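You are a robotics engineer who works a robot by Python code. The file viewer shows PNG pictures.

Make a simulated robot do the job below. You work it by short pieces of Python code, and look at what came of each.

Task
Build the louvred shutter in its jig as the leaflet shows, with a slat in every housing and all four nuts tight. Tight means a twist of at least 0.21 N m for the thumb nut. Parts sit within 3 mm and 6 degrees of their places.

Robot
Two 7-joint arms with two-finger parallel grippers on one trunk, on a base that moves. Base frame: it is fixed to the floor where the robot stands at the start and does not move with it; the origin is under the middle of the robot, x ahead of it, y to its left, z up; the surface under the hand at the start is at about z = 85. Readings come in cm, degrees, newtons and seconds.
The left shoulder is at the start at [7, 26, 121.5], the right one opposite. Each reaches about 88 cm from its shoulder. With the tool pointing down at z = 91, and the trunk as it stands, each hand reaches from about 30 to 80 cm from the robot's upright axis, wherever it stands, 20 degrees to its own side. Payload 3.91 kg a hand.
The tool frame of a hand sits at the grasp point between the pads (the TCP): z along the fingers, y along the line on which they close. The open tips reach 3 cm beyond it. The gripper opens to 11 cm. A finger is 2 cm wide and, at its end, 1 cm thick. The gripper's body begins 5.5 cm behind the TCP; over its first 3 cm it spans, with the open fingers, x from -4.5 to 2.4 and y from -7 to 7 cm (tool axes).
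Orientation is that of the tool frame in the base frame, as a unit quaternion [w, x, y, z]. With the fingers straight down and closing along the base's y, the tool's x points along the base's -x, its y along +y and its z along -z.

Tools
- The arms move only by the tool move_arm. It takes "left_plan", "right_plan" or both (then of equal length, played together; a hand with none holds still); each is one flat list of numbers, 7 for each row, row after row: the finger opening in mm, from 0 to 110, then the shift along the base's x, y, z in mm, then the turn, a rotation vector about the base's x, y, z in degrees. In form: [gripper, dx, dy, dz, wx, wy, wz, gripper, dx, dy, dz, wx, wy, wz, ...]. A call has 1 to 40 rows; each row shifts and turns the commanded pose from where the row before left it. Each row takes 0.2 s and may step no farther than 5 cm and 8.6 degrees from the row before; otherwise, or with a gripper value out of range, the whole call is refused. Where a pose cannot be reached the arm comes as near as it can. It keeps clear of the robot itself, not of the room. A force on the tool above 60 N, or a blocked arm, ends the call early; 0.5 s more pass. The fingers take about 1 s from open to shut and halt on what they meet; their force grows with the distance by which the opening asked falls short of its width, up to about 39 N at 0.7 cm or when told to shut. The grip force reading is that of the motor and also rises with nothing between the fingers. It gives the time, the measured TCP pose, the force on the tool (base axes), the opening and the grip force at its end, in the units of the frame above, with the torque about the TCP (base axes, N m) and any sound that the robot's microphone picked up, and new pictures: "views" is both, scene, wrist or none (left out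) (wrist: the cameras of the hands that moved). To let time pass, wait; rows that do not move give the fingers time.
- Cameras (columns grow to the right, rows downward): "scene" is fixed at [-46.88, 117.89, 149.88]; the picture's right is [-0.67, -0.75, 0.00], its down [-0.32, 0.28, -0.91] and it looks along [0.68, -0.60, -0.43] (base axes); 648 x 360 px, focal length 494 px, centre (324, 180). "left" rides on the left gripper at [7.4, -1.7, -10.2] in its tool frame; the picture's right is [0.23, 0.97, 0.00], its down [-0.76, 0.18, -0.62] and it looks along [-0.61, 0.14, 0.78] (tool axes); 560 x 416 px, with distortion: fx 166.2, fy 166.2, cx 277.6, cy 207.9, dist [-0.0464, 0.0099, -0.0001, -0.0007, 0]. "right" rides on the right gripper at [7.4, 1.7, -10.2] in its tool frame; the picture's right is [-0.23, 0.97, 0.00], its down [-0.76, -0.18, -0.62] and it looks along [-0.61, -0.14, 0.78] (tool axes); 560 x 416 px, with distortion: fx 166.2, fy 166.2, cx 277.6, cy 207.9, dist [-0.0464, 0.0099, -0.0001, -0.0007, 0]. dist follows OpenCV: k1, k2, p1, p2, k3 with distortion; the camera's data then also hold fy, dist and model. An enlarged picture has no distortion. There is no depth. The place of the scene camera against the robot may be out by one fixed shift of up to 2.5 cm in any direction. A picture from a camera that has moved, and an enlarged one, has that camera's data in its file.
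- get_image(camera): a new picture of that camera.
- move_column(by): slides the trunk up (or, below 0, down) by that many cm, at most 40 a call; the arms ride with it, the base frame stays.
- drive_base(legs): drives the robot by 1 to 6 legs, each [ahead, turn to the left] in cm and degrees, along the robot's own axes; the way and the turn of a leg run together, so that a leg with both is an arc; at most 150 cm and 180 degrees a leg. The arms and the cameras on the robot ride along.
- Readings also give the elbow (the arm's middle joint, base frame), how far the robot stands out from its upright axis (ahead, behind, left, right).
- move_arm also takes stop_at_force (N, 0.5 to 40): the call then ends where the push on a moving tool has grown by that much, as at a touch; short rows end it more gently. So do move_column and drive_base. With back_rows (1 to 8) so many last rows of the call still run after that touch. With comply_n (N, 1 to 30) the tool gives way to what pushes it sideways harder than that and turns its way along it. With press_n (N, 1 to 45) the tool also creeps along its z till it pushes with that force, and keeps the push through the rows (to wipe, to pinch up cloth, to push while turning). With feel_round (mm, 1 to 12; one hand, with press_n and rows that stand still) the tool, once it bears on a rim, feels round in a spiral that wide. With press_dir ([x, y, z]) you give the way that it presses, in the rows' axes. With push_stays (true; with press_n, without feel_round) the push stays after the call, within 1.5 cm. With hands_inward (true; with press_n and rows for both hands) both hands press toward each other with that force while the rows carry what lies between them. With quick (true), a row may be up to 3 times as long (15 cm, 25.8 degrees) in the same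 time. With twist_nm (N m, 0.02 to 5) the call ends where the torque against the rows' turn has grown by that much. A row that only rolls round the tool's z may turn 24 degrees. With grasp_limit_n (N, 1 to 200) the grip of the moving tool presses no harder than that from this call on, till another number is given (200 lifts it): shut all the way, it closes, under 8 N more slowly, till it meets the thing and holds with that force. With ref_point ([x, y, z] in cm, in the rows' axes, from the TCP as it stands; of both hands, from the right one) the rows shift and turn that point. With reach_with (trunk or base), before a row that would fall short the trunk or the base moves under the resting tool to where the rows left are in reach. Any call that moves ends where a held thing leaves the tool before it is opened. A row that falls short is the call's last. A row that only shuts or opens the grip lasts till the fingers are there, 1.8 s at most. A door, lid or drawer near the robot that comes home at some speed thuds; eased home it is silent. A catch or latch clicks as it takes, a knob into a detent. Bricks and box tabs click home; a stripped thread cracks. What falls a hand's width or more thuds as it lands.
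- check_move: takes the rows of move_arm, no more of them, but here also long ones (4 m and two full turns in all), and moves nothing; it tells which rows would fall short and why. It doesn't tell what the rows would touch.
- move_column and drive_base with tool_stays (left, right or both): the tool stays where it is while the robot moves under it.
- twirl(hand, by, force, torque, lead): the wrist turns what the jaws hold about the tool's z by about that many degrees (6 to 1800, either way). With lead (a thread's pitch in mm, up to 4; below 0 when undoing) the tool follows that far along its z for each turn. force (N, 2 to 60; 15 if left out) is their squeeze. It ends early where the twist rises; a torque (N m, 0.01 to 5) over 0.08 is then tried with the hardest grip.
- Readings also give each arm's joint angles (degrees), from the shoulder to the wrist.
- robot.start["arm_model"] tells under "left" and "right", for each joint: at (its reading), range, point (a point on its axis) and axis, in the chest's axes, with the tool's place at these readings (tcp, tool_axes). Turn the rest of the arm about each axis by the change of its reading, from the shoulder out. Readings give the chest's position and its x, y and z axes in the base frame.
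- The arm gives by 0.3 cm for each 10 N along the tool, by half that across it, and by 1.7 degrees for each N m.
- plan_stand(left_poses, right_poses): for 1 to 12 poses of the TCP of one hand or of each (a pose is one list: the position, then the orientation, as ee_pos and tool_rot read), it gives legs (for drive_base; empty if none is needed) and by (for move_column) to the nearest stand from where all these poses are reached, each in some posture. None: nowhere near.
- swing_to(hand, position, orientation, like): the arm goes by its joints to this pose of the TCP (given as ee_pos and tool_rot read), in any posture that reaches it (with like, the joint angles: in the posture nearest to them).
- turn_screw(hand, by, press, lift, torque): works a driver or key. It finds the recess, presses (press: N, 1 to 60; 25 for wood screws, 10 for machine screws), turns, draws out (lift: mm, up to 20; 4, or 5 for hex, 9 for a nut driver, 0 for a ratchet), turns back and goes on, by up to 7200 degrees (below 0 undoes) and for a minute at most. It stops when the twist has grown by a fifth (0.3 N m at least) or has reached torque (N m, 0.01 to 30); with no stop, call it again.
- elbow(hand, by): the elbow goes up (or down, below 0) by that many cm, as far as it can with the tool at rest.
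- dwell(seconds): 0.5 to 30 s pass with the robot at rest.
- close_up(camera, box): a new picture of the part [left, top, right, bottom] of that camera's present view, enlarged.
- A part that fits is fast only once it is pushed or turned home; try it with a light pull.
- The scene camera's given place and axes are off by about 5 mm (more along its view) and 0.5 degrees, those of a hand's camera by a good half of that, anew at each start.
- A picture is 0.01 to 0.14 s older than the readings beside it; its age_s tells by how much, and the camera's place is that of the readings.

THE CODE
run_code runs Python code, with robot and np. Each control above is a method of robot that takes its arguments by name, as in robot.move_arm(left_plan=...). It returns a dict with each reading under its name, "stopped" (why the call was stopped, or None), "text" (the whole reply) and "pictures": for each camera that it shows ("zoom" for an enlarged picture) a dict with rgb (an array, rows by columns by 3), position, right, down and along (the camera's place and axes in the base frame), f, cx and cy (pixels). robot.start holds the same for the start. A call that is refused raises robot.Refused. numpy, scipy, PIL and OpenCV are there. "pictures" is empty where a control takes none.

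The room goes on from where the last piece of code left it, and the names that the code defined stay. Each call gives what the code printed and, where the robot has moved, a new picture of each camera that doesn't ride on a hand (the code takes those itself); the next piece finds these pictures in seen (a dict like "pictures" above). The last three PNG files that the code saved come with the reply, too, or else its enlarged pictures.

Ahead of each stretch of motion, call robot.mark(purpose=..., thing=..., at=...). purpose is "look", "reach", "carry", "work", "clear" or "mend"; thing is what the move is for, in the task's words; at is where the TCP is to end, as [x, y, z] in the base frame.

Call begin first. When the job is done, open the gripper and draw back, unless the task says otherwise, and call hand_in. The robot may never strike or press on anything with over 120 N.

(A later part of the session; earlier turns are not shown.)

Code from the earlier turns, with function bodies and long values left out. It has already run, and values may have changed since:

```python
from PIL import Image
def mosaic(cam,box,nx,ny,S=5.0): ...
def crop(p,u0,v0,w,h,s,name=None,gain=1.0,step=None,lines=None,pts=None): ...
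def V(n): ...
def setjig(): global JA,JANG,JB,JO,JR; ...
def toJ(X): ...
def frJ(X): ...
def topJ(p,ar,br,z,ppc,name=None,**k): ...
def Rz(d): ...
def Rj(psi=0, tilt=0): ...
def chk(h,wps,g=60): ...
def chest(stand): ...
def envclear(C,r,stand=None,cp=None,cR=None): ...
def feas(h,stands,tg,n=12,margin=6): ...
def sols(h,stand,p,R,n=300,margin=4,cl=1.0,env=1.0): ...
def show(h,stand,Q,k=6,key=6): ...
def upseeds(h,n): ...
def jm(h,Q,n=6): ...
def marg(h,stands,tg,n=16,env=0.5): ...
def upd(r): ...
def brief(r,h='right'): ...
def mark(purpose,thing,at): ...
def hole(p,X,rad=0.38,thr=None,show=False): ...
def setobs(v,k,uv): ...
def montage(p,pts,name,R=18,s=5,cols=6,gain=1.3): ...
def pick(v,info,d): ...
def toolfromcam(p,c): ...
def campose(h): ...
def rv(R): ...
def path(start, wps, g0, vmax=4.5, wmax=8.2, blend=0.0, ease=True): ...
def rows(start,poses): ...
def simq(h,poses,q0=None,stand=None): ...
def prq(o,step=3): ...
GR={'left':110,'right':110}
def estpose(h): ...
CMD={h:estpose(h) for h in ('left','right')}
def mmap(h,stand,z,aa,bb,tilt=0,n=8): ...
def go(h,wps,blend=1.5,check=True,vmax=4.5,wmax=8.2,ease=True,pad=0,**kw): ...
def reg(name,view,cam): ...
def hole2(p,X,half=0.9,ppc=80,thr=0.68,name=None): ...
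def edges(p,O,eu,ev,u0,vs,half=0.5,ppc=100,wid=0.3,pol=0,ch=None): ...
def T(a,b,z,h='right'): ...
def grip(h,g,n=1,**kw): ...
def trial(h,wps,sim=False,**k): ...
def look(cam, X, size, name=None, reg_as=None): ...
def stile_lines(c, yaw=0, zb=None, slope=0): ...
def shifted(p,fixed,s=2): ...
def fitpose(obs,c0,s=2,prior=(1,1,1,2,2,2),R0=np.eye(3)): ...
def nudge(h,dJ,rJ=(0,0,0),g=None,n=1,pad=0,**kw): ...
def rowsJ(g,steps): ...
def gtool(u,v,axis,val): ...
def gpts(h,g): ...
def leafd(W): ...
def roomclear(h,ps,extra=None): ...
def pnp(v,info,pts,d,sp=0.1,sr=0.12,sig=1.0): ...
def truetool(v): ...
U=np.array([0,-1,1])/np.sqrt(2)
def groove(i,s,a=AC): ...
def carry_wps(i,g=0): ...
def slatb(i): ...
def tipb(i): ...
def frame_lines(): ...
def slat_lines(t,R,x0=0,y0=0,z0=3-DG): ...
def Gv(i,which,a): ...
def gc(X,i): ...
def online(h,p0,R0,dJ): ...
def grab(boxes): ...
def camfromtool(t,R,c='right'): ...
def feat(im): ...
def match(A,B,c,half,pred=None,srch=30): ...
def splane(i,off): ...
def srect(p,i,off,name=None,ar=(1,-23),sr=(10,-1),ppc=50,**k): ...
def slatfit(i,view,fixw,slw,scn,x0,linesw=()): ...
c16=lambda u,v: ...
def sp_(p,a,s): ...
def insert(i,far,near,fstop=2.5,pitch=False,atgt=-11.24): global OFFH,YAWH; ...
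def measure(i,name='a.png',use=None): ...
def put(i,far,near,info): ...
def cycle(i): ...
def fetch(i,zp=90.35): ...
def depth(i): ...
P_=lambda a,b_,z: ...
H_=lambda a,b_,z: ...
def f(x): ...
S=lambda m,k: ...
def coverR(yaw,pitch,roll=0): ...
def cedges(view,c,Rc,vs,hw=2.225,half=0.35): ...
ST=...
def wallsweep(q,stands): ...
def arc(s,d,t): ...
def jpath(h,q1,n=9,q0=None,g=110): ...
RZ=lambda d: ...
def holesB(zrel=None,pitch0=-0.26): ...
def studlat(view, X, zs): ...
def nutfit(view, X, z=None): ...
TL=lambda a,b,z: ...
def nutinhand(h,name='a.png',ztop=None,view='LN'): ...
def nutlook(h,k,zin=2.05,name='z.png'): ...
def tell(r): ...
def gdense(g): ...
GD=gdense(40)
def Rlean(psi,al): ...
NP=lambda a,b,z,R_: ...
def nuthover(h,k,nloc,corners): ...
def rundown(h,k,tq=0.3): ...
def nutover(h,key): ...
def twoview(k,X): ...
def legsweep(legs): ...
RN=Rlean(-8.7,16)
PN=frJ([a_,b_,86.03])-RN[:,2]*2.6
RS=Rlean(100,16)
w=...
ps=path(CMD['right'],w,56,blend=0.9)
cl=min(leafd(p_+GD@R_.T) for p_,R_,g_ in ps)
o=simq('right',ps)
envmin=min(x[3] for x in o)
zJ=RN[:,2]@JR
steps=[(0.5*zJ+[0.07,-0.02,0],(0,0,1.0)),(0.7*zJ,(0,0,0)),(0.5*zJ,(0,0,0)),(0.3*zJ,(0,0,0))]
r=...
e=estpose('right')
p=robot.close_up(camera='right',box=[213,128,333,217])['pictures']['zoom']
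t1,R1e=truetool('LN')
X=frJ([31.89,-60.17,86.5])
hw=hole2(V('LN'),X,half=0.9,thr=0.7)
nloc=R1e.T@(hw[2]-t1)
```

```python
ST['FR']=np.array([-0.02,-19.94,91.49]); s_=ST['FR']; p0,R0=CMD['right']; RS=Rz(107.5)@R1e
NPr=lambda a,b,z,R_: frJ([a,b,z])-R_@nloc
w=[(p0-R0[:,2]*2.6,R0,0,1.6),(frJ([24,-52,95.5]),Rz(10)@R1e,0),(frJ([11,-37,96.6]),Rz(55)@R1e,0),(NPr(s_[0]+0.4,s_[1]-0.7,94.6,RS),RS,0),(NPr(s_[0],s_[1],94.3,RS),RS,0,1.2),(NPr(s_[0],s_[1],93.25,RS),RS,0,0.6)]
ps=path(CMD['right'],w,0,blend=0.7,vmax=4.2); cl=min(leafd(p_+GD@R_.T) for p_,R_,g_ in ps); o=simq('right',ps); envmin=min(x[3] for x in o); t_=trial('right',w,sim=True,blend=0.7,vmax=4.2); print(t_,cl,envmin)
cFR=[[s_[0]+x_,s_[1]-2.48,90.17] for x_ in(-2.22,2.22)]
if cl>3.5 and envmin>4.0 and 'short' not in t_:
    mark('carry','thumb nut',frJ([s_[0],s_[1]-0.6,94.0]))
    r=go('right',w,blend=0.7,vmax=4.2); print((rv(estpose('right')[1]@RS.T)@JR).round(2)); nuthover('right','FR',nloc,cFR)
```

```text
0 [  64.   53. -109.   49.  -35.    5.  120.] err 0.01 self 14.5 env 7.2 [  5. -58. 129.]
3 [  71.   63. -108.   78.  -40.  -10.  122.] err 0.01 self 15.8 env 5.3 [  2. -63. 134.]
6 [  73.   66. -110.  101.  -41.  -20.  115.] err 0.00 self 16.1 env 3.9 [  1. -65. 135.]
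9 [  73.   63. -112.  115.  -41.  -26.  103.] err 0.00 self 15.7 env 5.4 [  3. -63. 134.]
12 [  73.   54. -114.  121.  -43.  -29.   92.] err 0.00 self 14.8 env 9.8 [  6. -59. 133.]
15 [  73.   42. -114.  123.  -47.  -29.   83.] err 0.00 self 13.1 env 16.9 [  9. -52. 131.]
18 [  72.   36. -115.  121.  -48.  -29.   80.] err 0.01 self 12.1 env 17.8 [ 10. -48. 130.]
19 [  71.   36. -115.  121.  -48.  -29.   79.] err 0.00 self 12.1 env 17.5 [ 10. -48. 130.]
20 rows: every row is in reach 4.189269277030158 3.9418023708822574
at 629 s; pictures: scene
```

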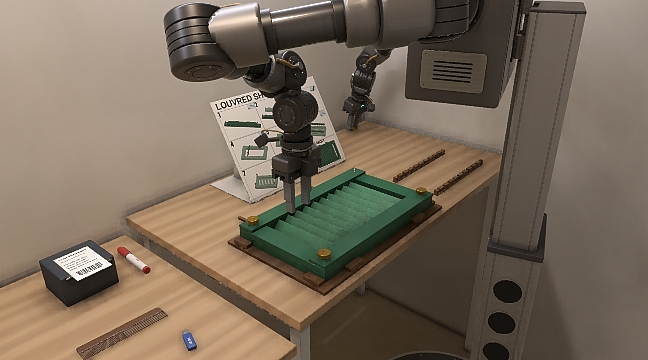

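```python
res=[]
for m1,z1,m2,z2 in [((26.5,-50,95.0),-5,(12,-38,96.3),15),((27,-48,95.0),-10,(12,-38.5,96.0),10),((26,-49,94.5),-10,(11,-38,95.8),25),((27,-50,95.0),0,(12,-39,96.3),30)]:
    w=[(p0-R0[:,2]*2.6,R0,0,1.6),(frJ(m1),Rz(z1)@R1e,0),(frJ(m2),Rz(z2)@R1e,0),(NPr(s_[0]+0.4,s_[1]-0.7,94.6,RS),RS,0),(NPr(s_[0],s_[1],94.3,RS),RS,0,1.2),(NPr(s_[0],s_[1],93.25,RS),RS,0,0.6)]
    ps=path(CMD['right'],w,0,blend=0.7,vmax=4.2); cl=min(leafd(p_+GD@R_.T) for p_,R_,g_ in ps); envmin=min(x[3] for x in simq('right',ps)); t_=trial('right',w,blend=0.7,vmax=4.2); print(m1,m2,round(cl,1),round(envmin,1),t_[:60])
    if 'short' not in t_: res.append((min(cl+1,envmin),w))
sc,w=max(res,key=lambda x:x[0])
if sc>4.2:
    mark('carry','thumb nut',frJ([s_[0],s_[1]-0.6,94.0]))
    r=go('right',w,blend=0.7,vmax=4.2); print((rv(estpose('right')[1]@RS.T)@JR).round(2)); nuthover('right','FR',nloc,cFR)
```

```text
(26.5, -50, 95.0) (12, -38, 96.3) 2.8 6.5 24 rows: every row is in reach
(27, -48, 95.0) (12, -38.5, 96.0) 2.0 7.2 25 rows: every row is in reach
(26, -49, 94.5) (11, -38, 95.8) 2.9 6.4 23 rows: every row is in reach
(27, -50, 95.0) (12, -39, 96.3) 3.1 5.5 22 rows: every row is in reach
at 629 s; pictures: scene
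```

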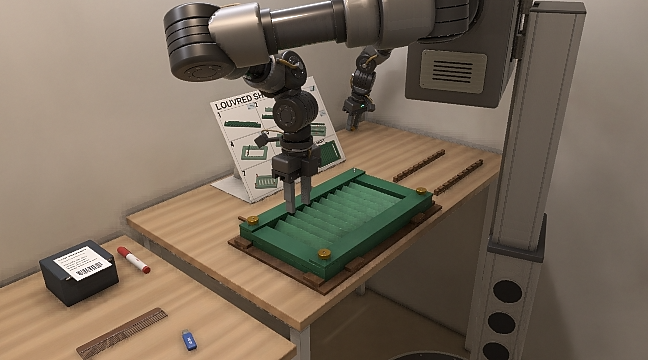

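```python
res=[]
for m1,z1,m2,z2 in [((25.5,-50.5,96.5),-5,(10.5,-39.5,97.5),22),((25,-50,97.5),-8,(10,-39,98),20),((25,-51,96.0),-8,(10,-40,96.8),18)]:
    w=[(p0-R0[:,2]*2.6,R0,0,1.6),(frJ(m1),Rz(z1)@R1e,0),(frJ(m2),Rz(z2)@R1e,0),(NPr(s_[0]+0.4,s_[1]-0.7,94.6,RS),RS,0),(NPr(s_[0],s_[1],94.3,RS),RS,0,1.2),(NPr(s_[0],s_[1],93.25,RS),RS,0,0.6)]
    ps=path(CMD['right'],w,0,blend=0.7,vmax=4.2); cl=min(leafd(p_+GD@R_.T) for p_,R_,g_ in ps); envmin=min(x[3] for x in simq('right',ps)); t_=trial('right',w,blend=0.7,vmax=4.2); print(m1,m2,round(cl,1),round(envmin,1),t_[:60])
    if 'short' not in t_: res.append((min(cl+1,envmin),w))
sc,w=max(res,key=lambda x:x[0])
if sc>4.2:
    mark('carry','thumb nut',frJ([s_[0],s_[1]-0.6,94.0]))
    r=go('right',w,blend=0.7,vmax=4.2); print((rv(estpose('right')[1]@RS.T)@JR).round(2)); nuthover('right','FR',nloc,cFR)
```

```text
(25.5, -50.5, 96.5) (10.5, -39.5, 97.5) 4.4 4.8 23 rows: every row is in reach
(25, -50, 97.5) (10, -39, 98) 4.8 5.0 24 rows: every row is in reach
(25, -51, 96.0) (10, -40, 96.8) 5.0 4.7 24 rows: every row is in reach
stopped: None | t 633.7 | J [  0.28 -20.71  95.18] F [0.5, -0.6, -0.9] T [0.0, -0.01, 0.0] w 2.59 gf 39.3 q [69.2, 37.0, -112.0, 120.7, -49.0, -29.5, 78.2]
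right joints allow a turn about the tool's z of: [90.0, -250.0]
[ 0.33  0.25 -0.41]
nut top by the readings [ 0.06 -0.15  1.76] cmd-est [-0.07  0.17  0.01]
scene bore (0.6, array([-0.16,  0.12,  1.76]))
at 634 s; pictures: scene, a.png, z.png
```

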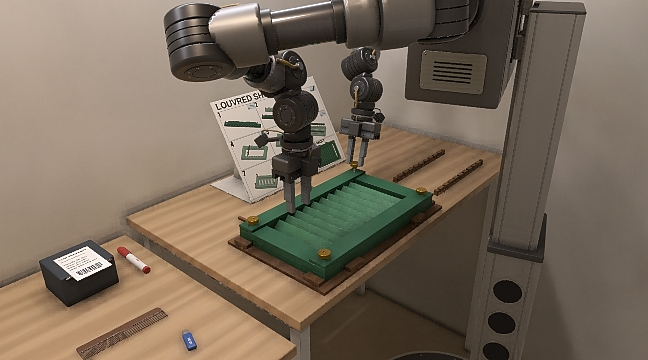

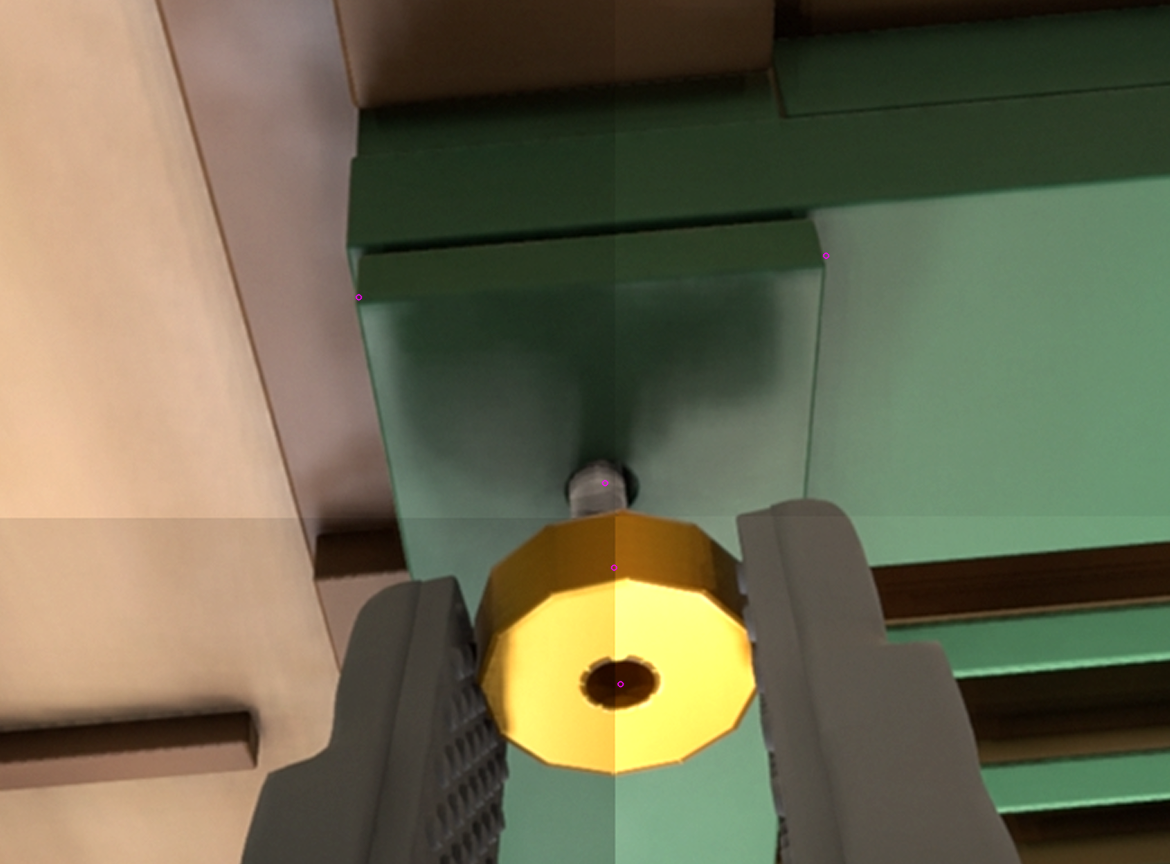

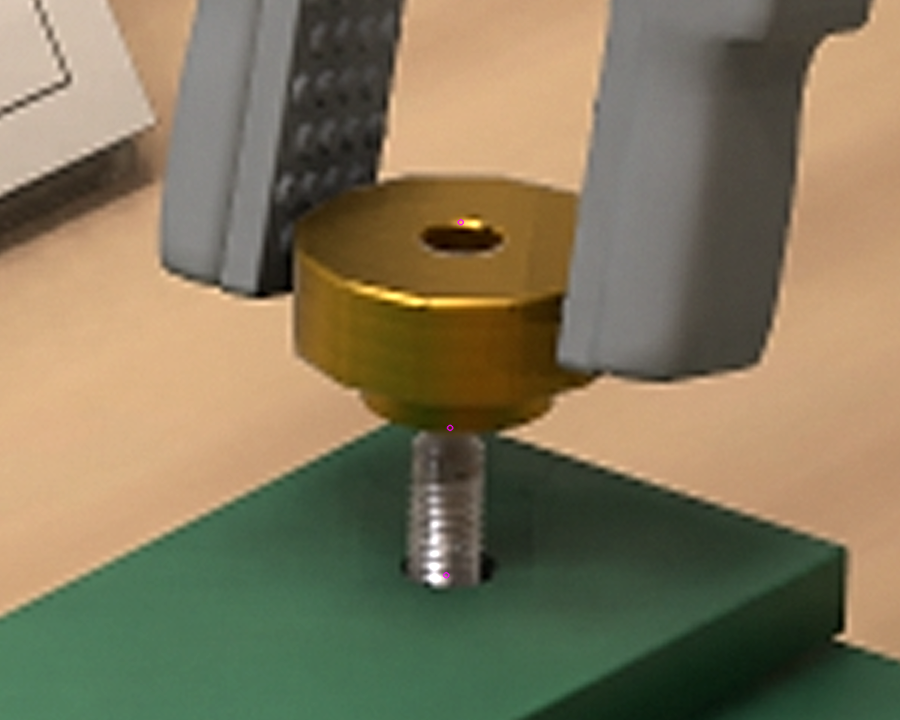

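```python
r=nudge('right',(0.04,0.02,-0.13),n=1,pad=1); nuthover('right','FR',nloc,cFR)
```

```text
stopped: None | t 634.3 | J [  0.19 -20.7   94.99] F [0.7, 0.7, 0.1] T [0.03, -0.01, 0.05] w 2.59 gf 38.8 q [69.8, 36.6, -113.3, 120.3, -47.7, -29.3, 78.1]
nut top by the readings [ 0.08 -0.09  1.58] cmd-est [-0.05  0.12  0.05]
scene bore (0.61, array([-0.  ,  0.14,  1.58]))
at 634 s; pictures: scene, a.png, z.png
```

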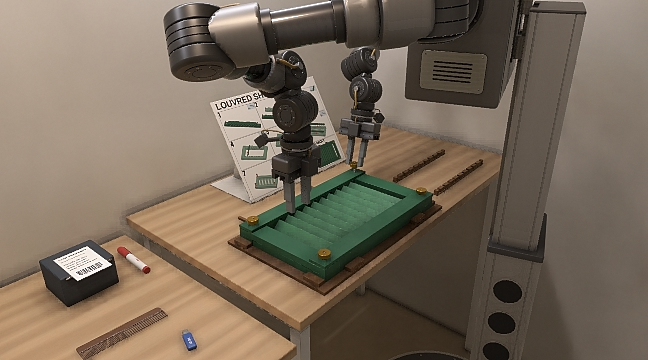

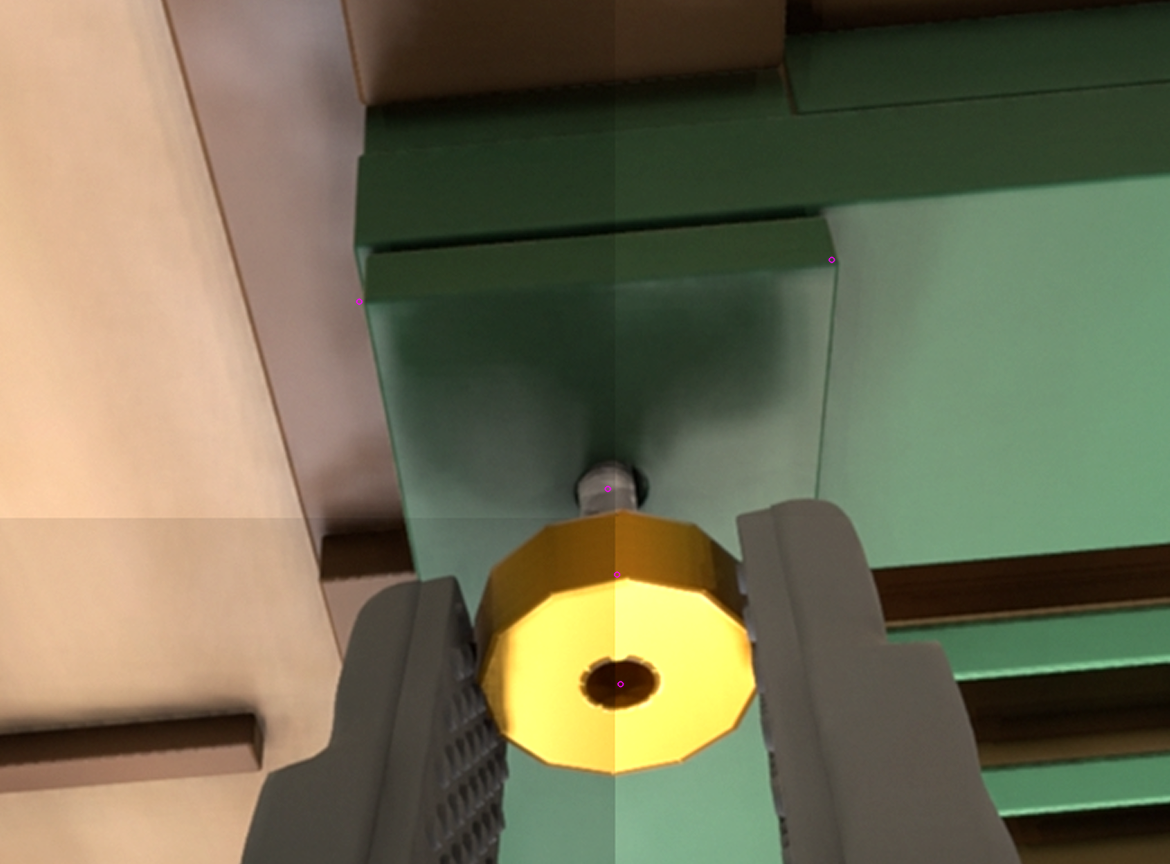

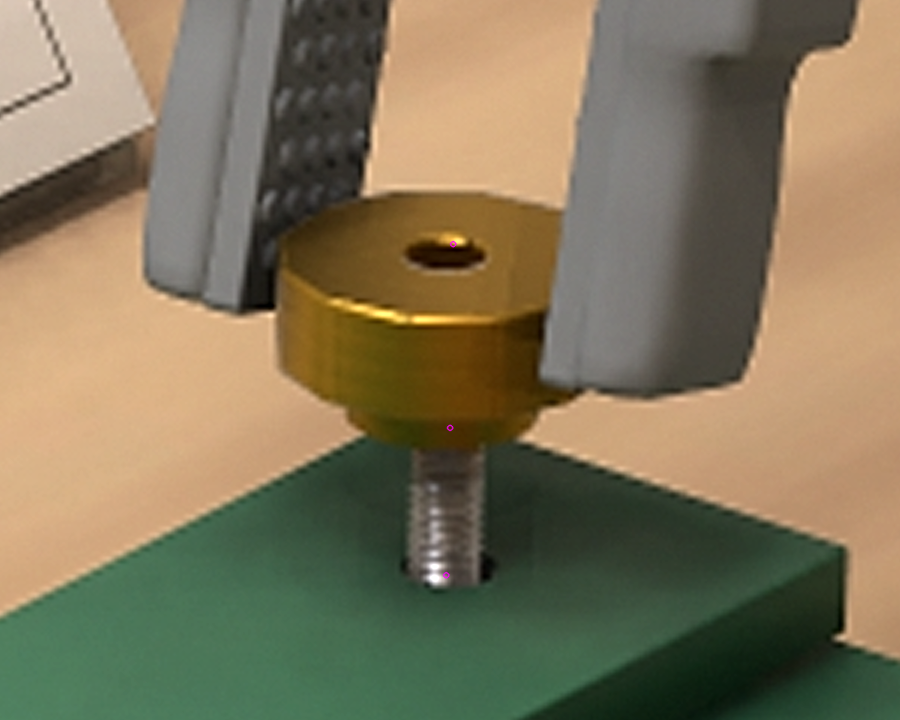

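```python
steps=[((-0.055,-0.03,-0.02),(0,0,0)),((0,0,-0.1),(0,0,0)),((0,0,-0.22),(0,0,0)),((0,0,-0.3),(0,0,0)),((0,0,-0.3),(0,0,0)),((0,0,-0.2),(0,0,0))]
r=upd(robot.move_arm(right_plan=rowsJ(0,steps),stop_at_force=3)); brief(r,'right'); CMD['right']=estpose('right'); nuthover('right','FR',nloc,cFR)
```

```text
stopped: stopped in row 6 (right hand): the force on the tool changed by as much as was asked; the commanded pose now lies on the row's line, as far along as the tool got | t 636.3 | J [  0.17 -20.77  93.9 ] F [-0.5, 0.5, -1.2] T [-0.01, 0.01, 0.01] w 2.48 gf 38.7 q [68.3, 36.5, -113.3, 118.7, -46.6, -29.5, 76.0]
nut top by the readings [ 0.03 -0.19  0.42] cmd-est [0. 0. 0.]
scene bore (0.62, array([ 0.05, -0.12,  0.42]))
at 636 s; pictures: scene, a.png, z.png
```

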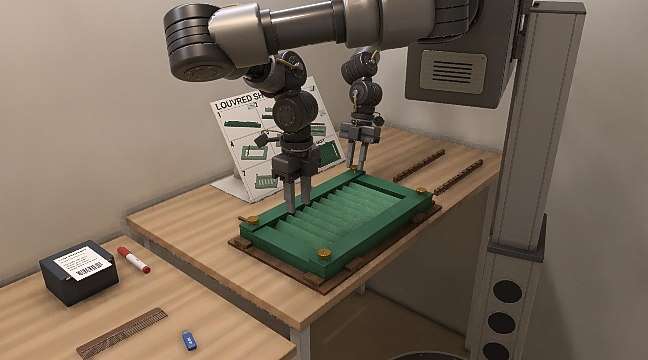

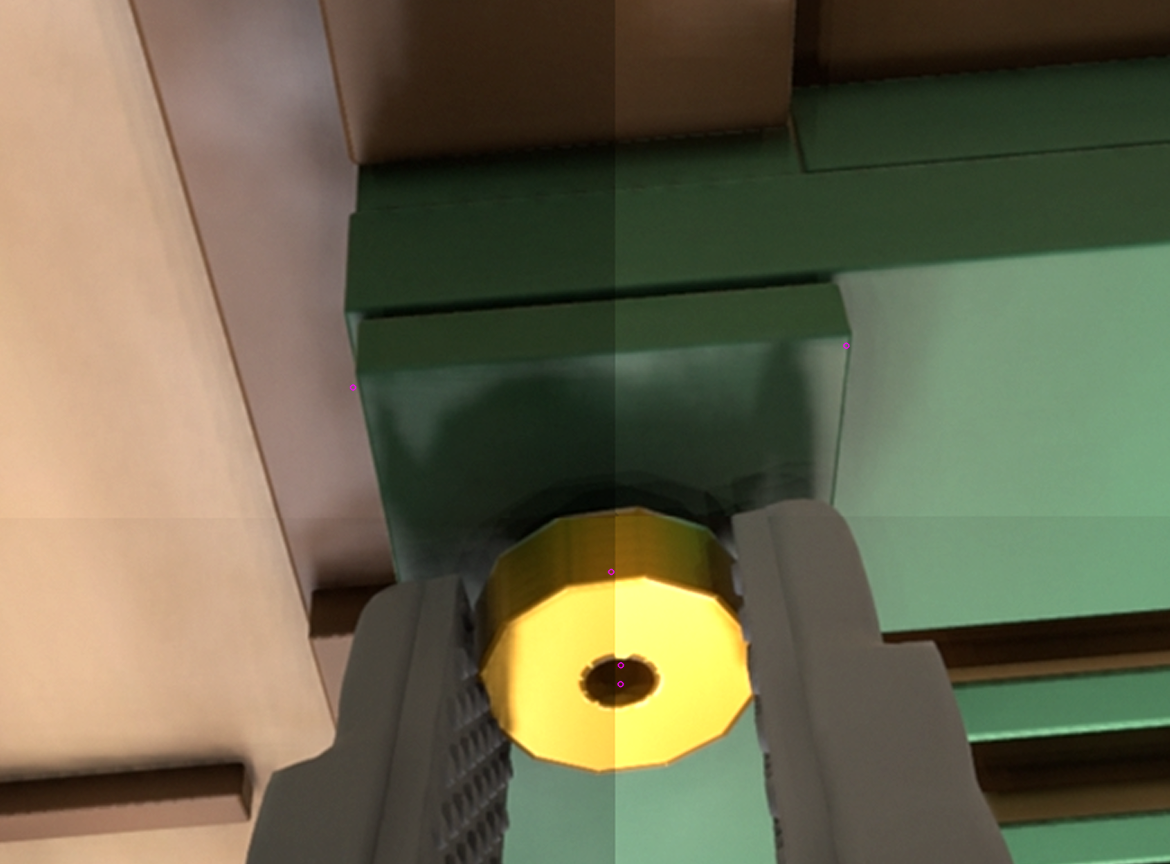

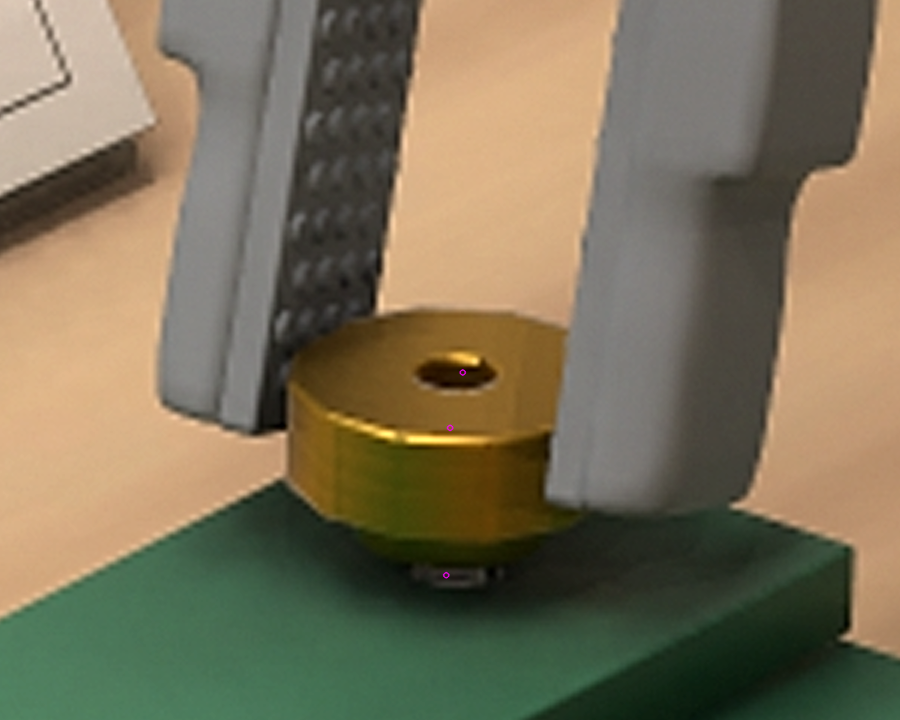

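```python
e=estpose('right'); top=e[0]+e[1]@(nloc+[0.03,0,0])
xa=e[1][:,1]@JR; psi_=np.degrees(np.arctan2(xa[1],xa[0]))-90; RU=Rj(psi_); PU=top+[0,0,2.12]+JR@[0,0.05,0]
mark('work','thumb nut',PU)
r=grip('right',38); CMD['right']=e
r=go('right',[(PU,RU,38)],wmax=5.5,pad=0)
e=estpose('right'); print(((e[0]-PU)@JR).round(2),(rv(e[1]@RU.T)@JR).round(2))
nutlook('right','FR'); c=nutinhand('right',ztop=2.08)
```

```text
stopped: None | t 637.1 | J [  0.16 -20.64  94.09] F [0.9, -0.3, 1.0] T [-0.01, 0.01, 0.01] w 3.8 gf 0.0 q [68.4, 36.6, -113.3, 118.9, -46.7, -29.5, 76.1]
stopped: None | t 638.2 | J [  0.12 -20.08  94.19] F [0.0, 0.4, -0.3] T [-0.05, -0.01, -0.02] w 3.8 gf 0.2 q [73.4, 21.3, -116.4, 115.8, -66.5, -27.8, 99.3]
right joints allow a turn about the tool's z of: [70.0, -270.0]
[0.09 0.01 0.18] [ 0.09 -0.   -0.06]
hand-stud [ 0.13 -0.16  2.71] lean [0.   0.09]
bore (at hand z) [-0.28  0.32  0.66] | if on the axis: top z 91.97, sideways 0.04
bore in tool xy [0.06 0.07] dia 0.76 at z 2.08
at 638 s; pictures: scene, z.png, a.png
```

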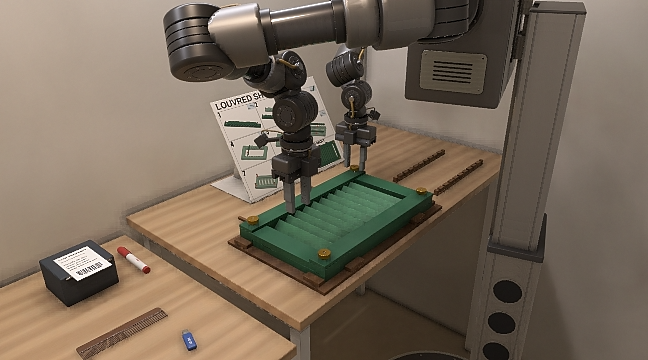

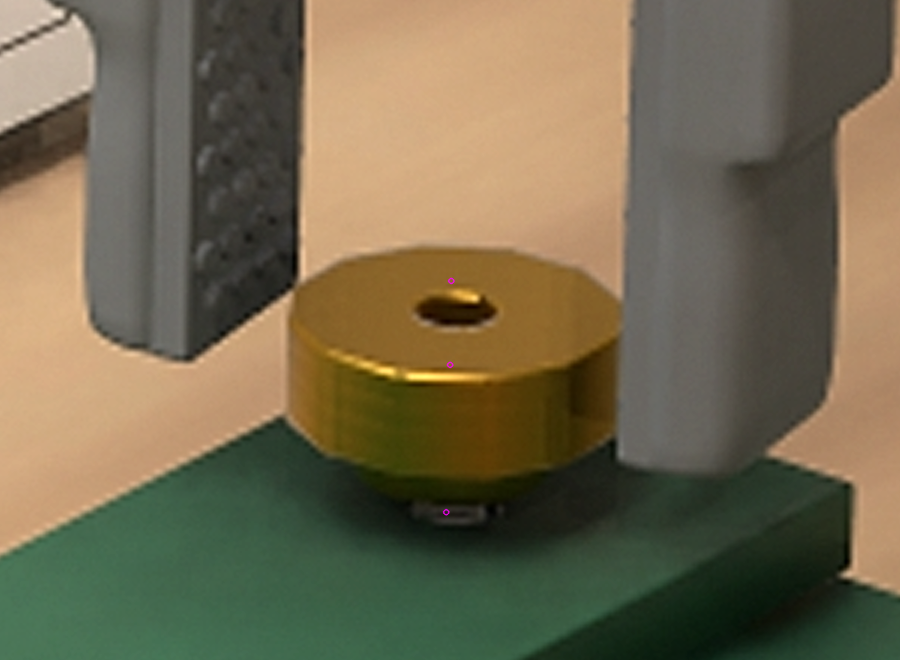

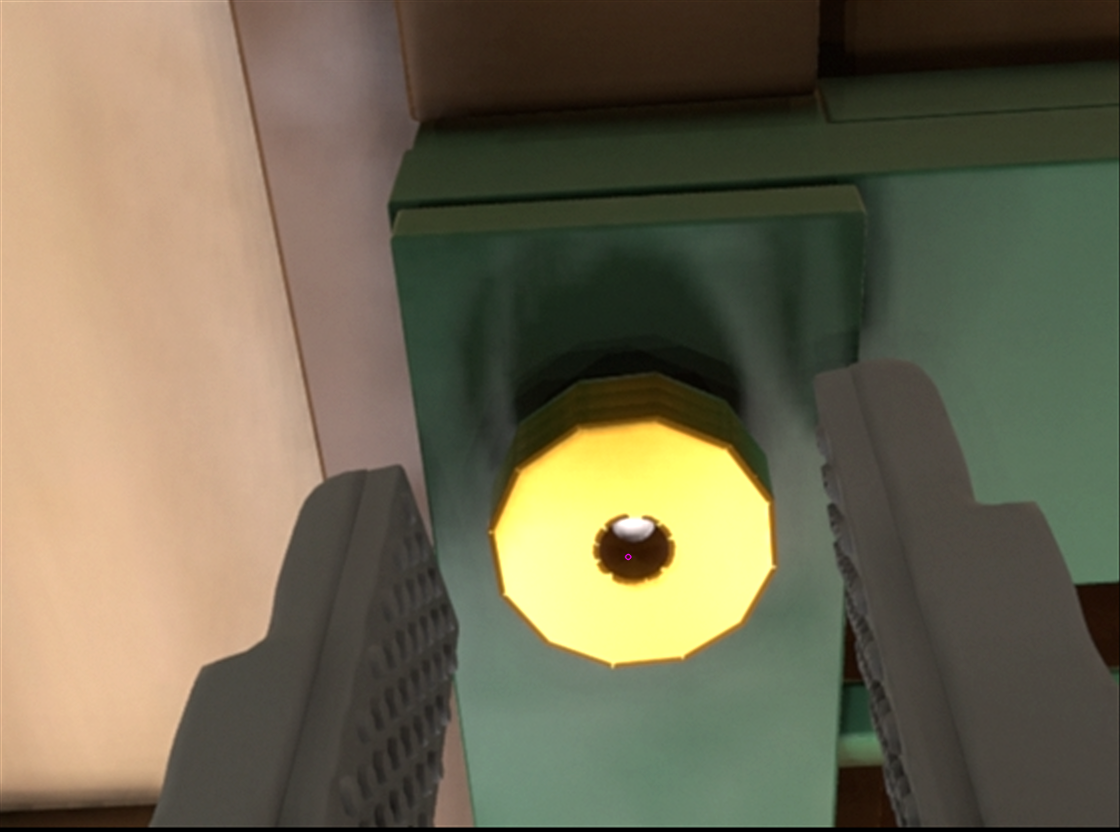

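```python
r=upd(robot.twirl(hand='right',by=1800,lead=1,torque=0.3)); brief(r,'right'); tell(r); tot=r['fingers rolled']
nutlook('right','FR'); c=nutinhand('right',ztop=2.08)
```

```text
stopped: None | t 706.8 | J [  0.07 -19.82  93.85] F [-0.8, -0.5, -0.2] T [0.01, -0.02, -0.01] w 3.94 gf 0.0 q [59.7, 24.2, -95.6, 112.9, -84.8, -31.7, 146.3]
['clock: 706.8', 'fingers rolled: 1130.0', 'strokes: 7'] {'stopped': None, 'clock': 706.8, 'fingers rolled': 1130.0, 'strokes': 7}
hand-stud [0.06 0.08 2.39] lean [-0.5 -0.8]
bore in tool xy [0.18 0.04] dia 0.72 at z 2.08
at 707 s; pictures: scene, z.png, a.png
```

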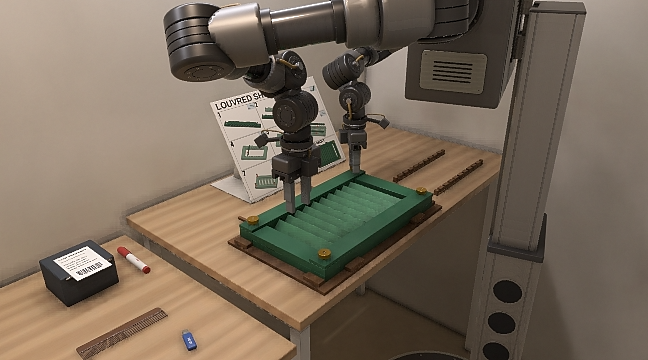

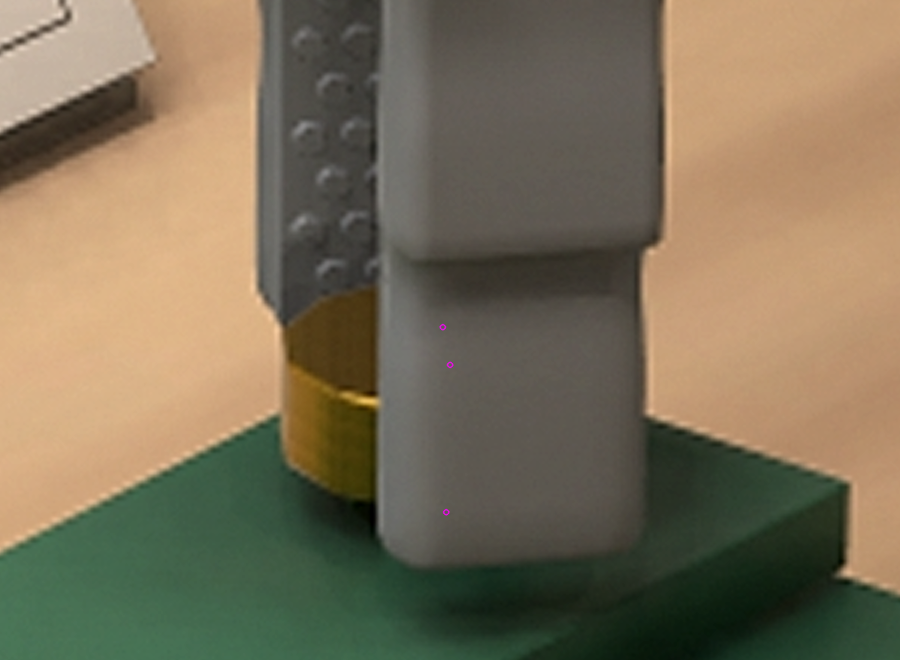

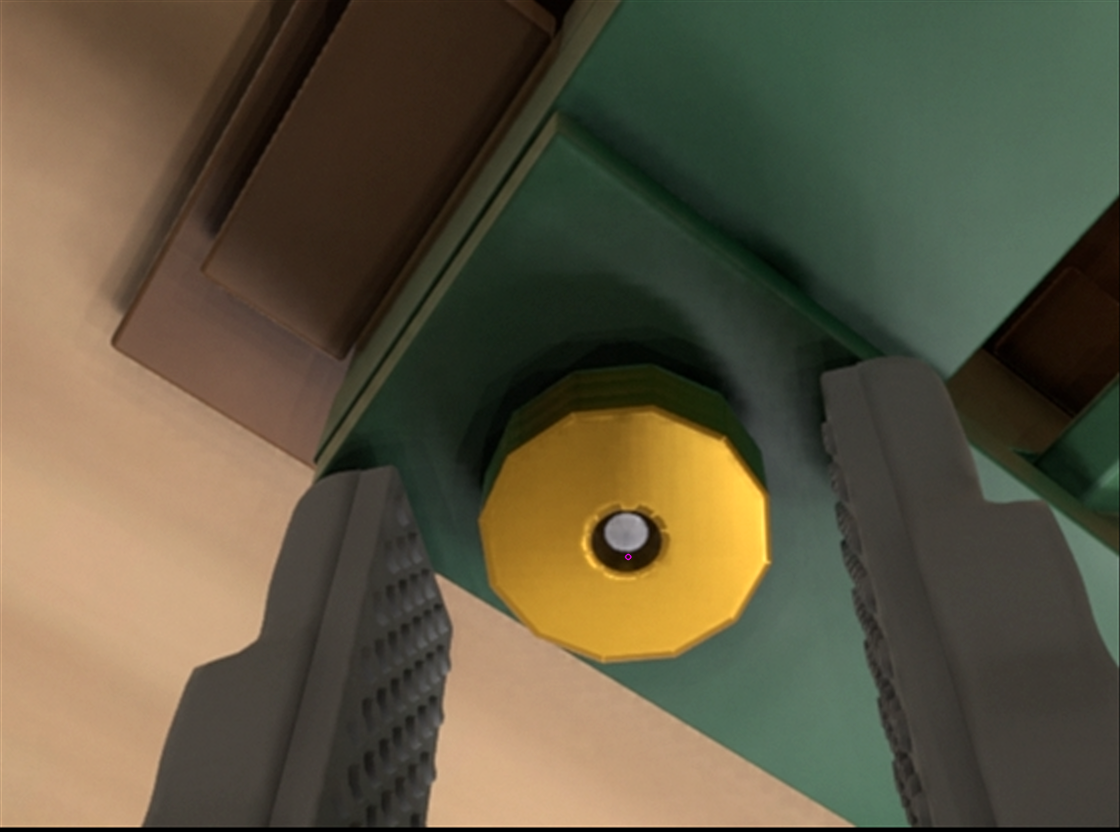

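```python
r=upd(robot.twirl(hand='right',by=800,lead=1,torque=0.3)); brief(r,'right'); tell(r); tot+=r['fingers rolled']; print(tot); CMD['right']=estpose('right'); GR['right']=r['right_gripper_width']*10
nutlook('right','FR'); c=nutinhand('right',ztop=2.08)
```

```text
stopped: the twist at the wrist rose to the torque asked for | t 750.8 | J [  0.2  -19.93  93.62] F [0.1, 0.4, -0.7] T [0.01, -0.02, 0.02] w 3.99 gf 0.1 q [60.1, 24.3, -96.4, 112.3, -83.7, -31.3, 110.2]
['clock: 750.8', 'fingers rolled: 320.0', 'strokes: 5', 'stopped: the twist at the wrist rose to the torque asked for'] {'stopped': 'the twist at the wrist rose to the torque asked for', 'clock': 750.8, 'fingers rolled': 320.0, 'strokes': 5}
1450.0
hand-stud [ 0.14 -0.03  2.21] lean [-0.75 -1.  ]
bore (at hand z) [-0.04  0.14  0.16] | if on the axis: top z 91.59, sideways -0.05
bore in tool xy [0.03 0.03] dia 0.78 at z 2.08
at 751 s; pictures: scene, z.png, a.png
```

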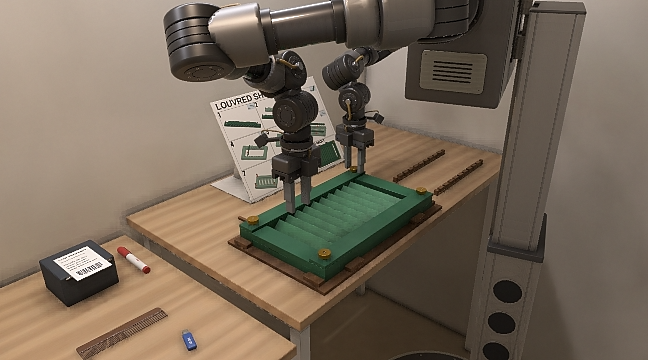

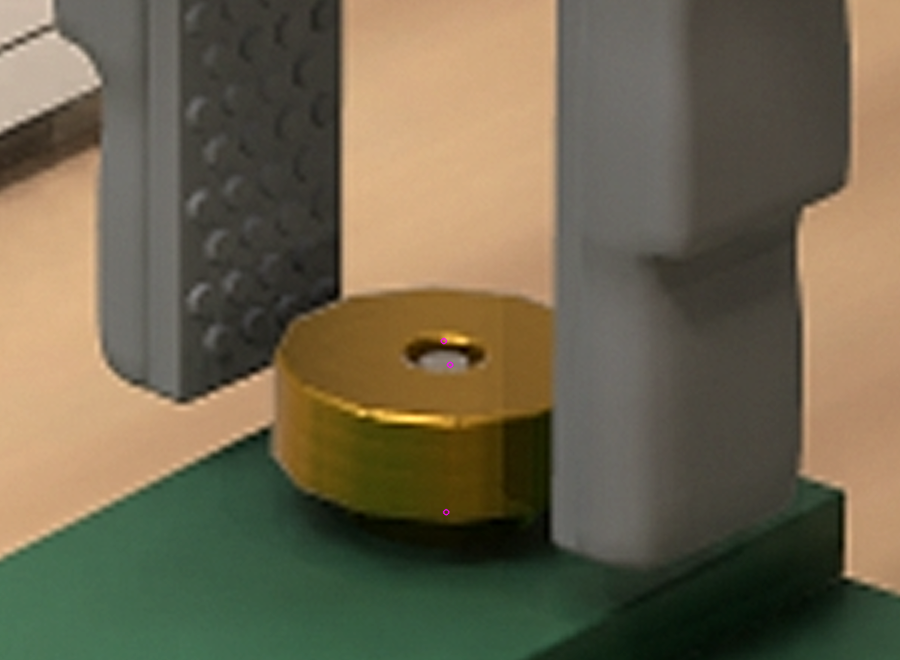

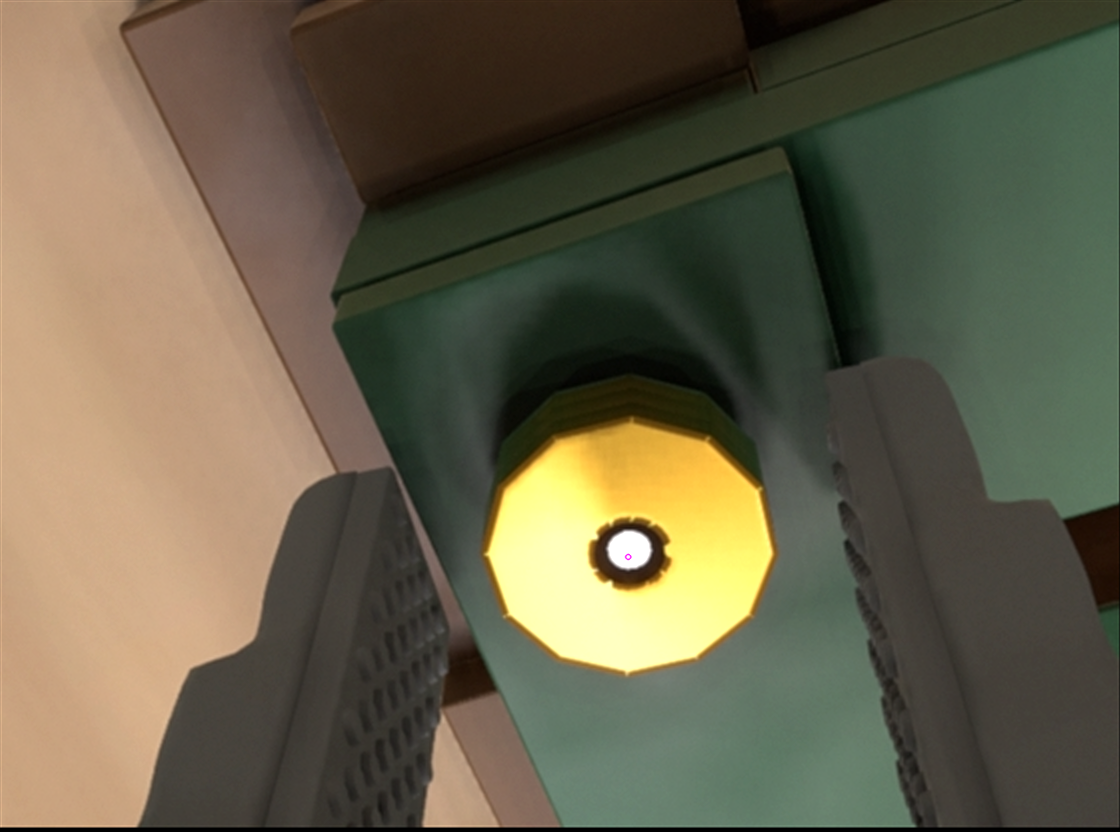

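```python
p0,R0=CMD['right']; X=frJ([2,-24,104])
mark('clear','thumb nut',X)
r=go('right',[(p0+[0,0,2.6],R0,44,2.0),(X,R0,70)],blend=0.5)
m=mosaic('scene',[215,140,455,300],3,3,S=5); reg('SF',m,'scene'); Image.fromarray(np.clip(m['rgb']*1.25,0,255).astype(np.uint8)).save('a.png')
for i in range(1,11):
    look('scene',frJ(groove(i,-3)),100,reg_as='Sa'); print(i,edges(V('Sa'),splane(i,-0.37),JR@U,JA,3.6,[-4,-8,-14,-17],half=0.45,wid=0.8,ch=(0,1,0),pol=-1).round(2))
for k in ST:
    X=frJ(ST[k]+[0,0,0.09]); look('scene',X,54,reg_as='Sc'); h_=hole2(V('Sc'),X,half=0.8,thr=0.7); print(k,h_ and (toJ(h_[2])-ST[k]).round(2))
p=robot.get_image(camera='right')['pictures']['right']; A=crop(p,0,0,560,416,1.2,gain=1.3)
p=robot.get_image(camera='left')['pictures']['left']; B=crop(p,0,0,560,416,1.2,gain=1.3); Image.fromarray(np.hstack([B,A])).save('b.png')
s0=robot.start['pictures']['scene']; s1=robot.get_image(camera='scene')['pictures']['scene']; Image.fromarray(np.hstack([np.asarray(s0['rgb']).astype(np.uint8),np.asarray(s1['rgb']).astype(np.uint8)])).save('z.png')
```

```text
stopped: None | t 752.3 | J [  2.06 -23.99 104.02] F [1.0, -0.4, -0.1] T [-0.01, 0.0, -0.01] w 7.03 gf 0.1 q [86.2, 28.8, -113.1, 129.6, -73.0, -17.0, 121.0]
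right joints allow a turn about the tool's z of: [50.0, -290.0]
1 [3.61 3.6  3.6  3.61]
2 [3.61 3.6  3.6  3.6 ]
3 [3.61 3.6  3.6  3.61]
4 [3.61 3.6  3.6  3.6 ]
5 [3.61 3.6  3.6  3.59]
6 [3.61 3.6  3.6  3.6 ]
7 [3.6  3.6  3.59 3.59]
8 [3.6  3.6  3.6  3.59]
9 [3.6  3.59 3.59 3.59]
10 [3.61 3.6  3.6  3.6 ]
FL [ 0.03 -0.01  0.09]
FR [0.06 0.02 0.09]
NL [ 0.09 -0.04  0.09]
NR [ 0.05 -0.04  0.09]
at 752 s; pictures: scene, a.png, b.png, z.png
```

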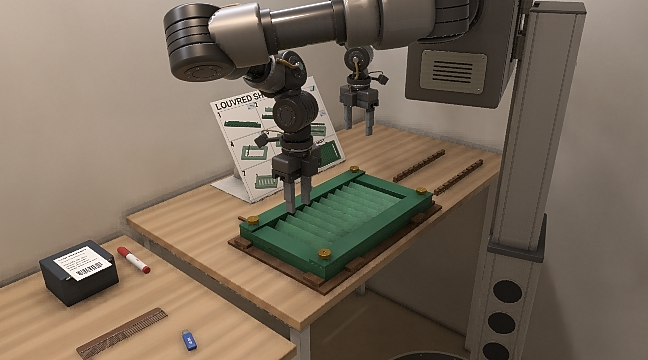

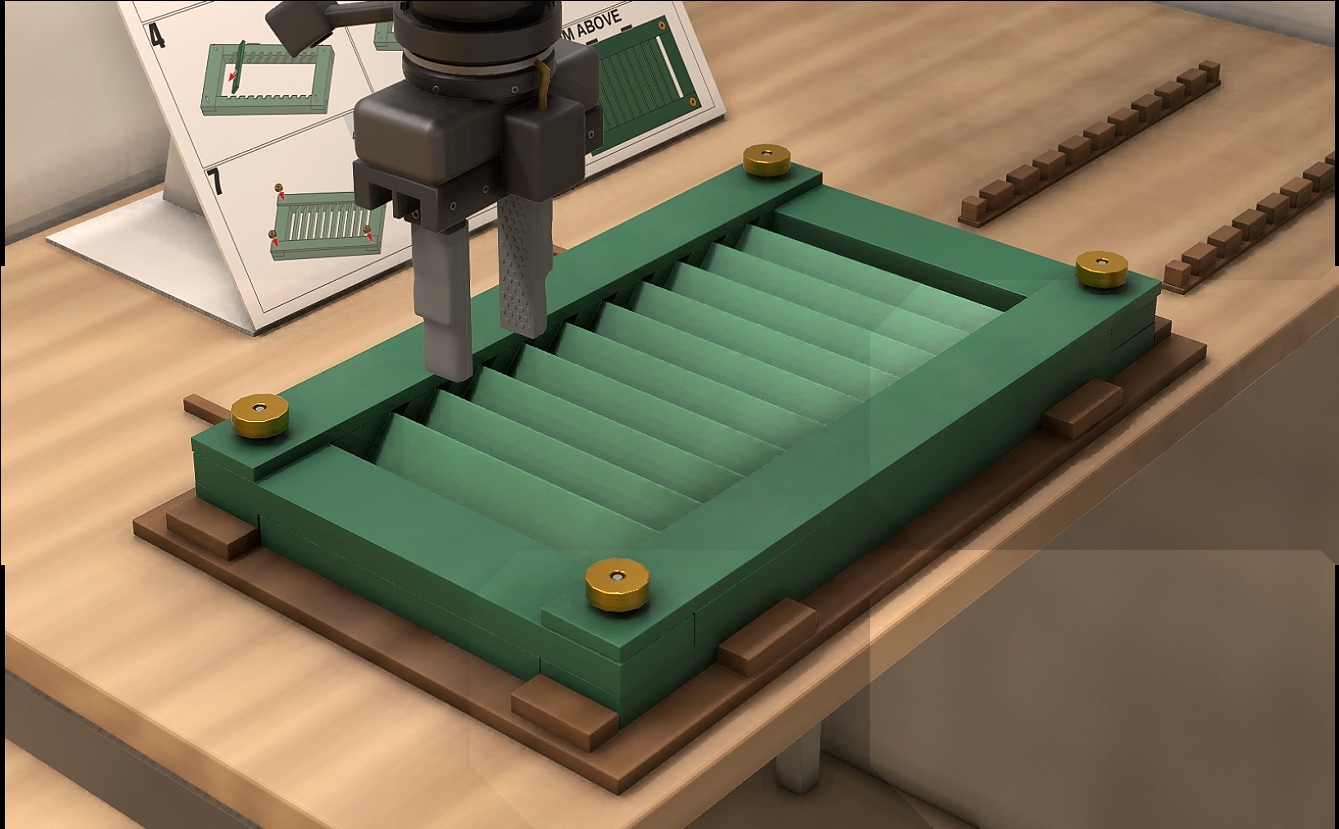

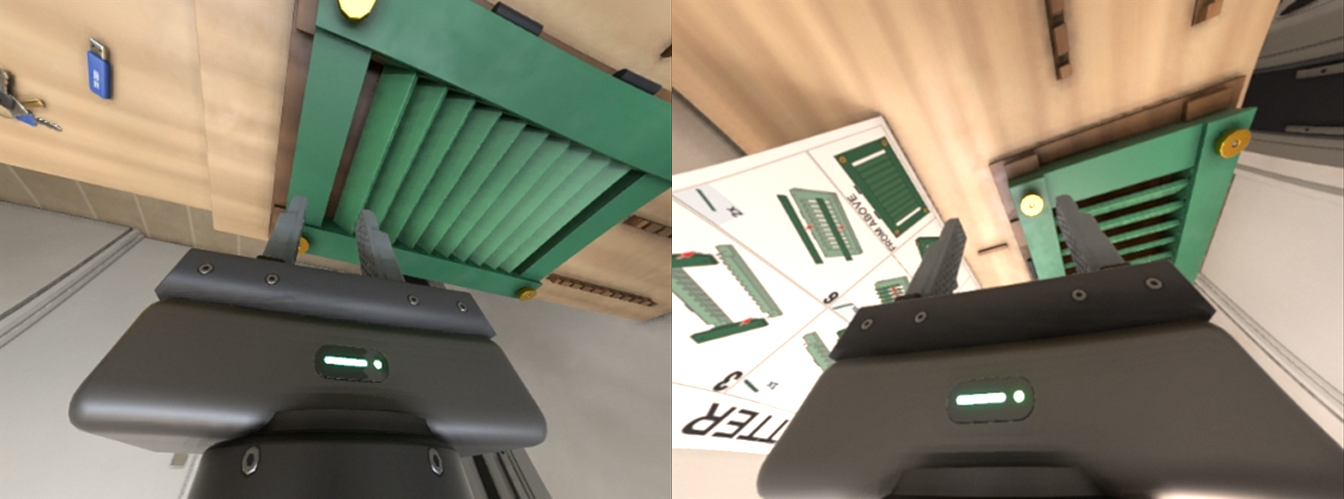

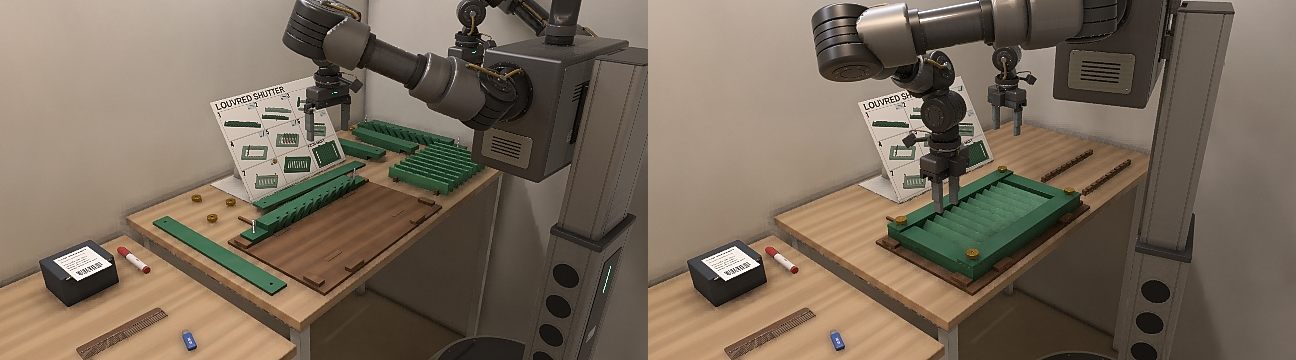

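Request:
hand_in()

```text
Handed in.
```

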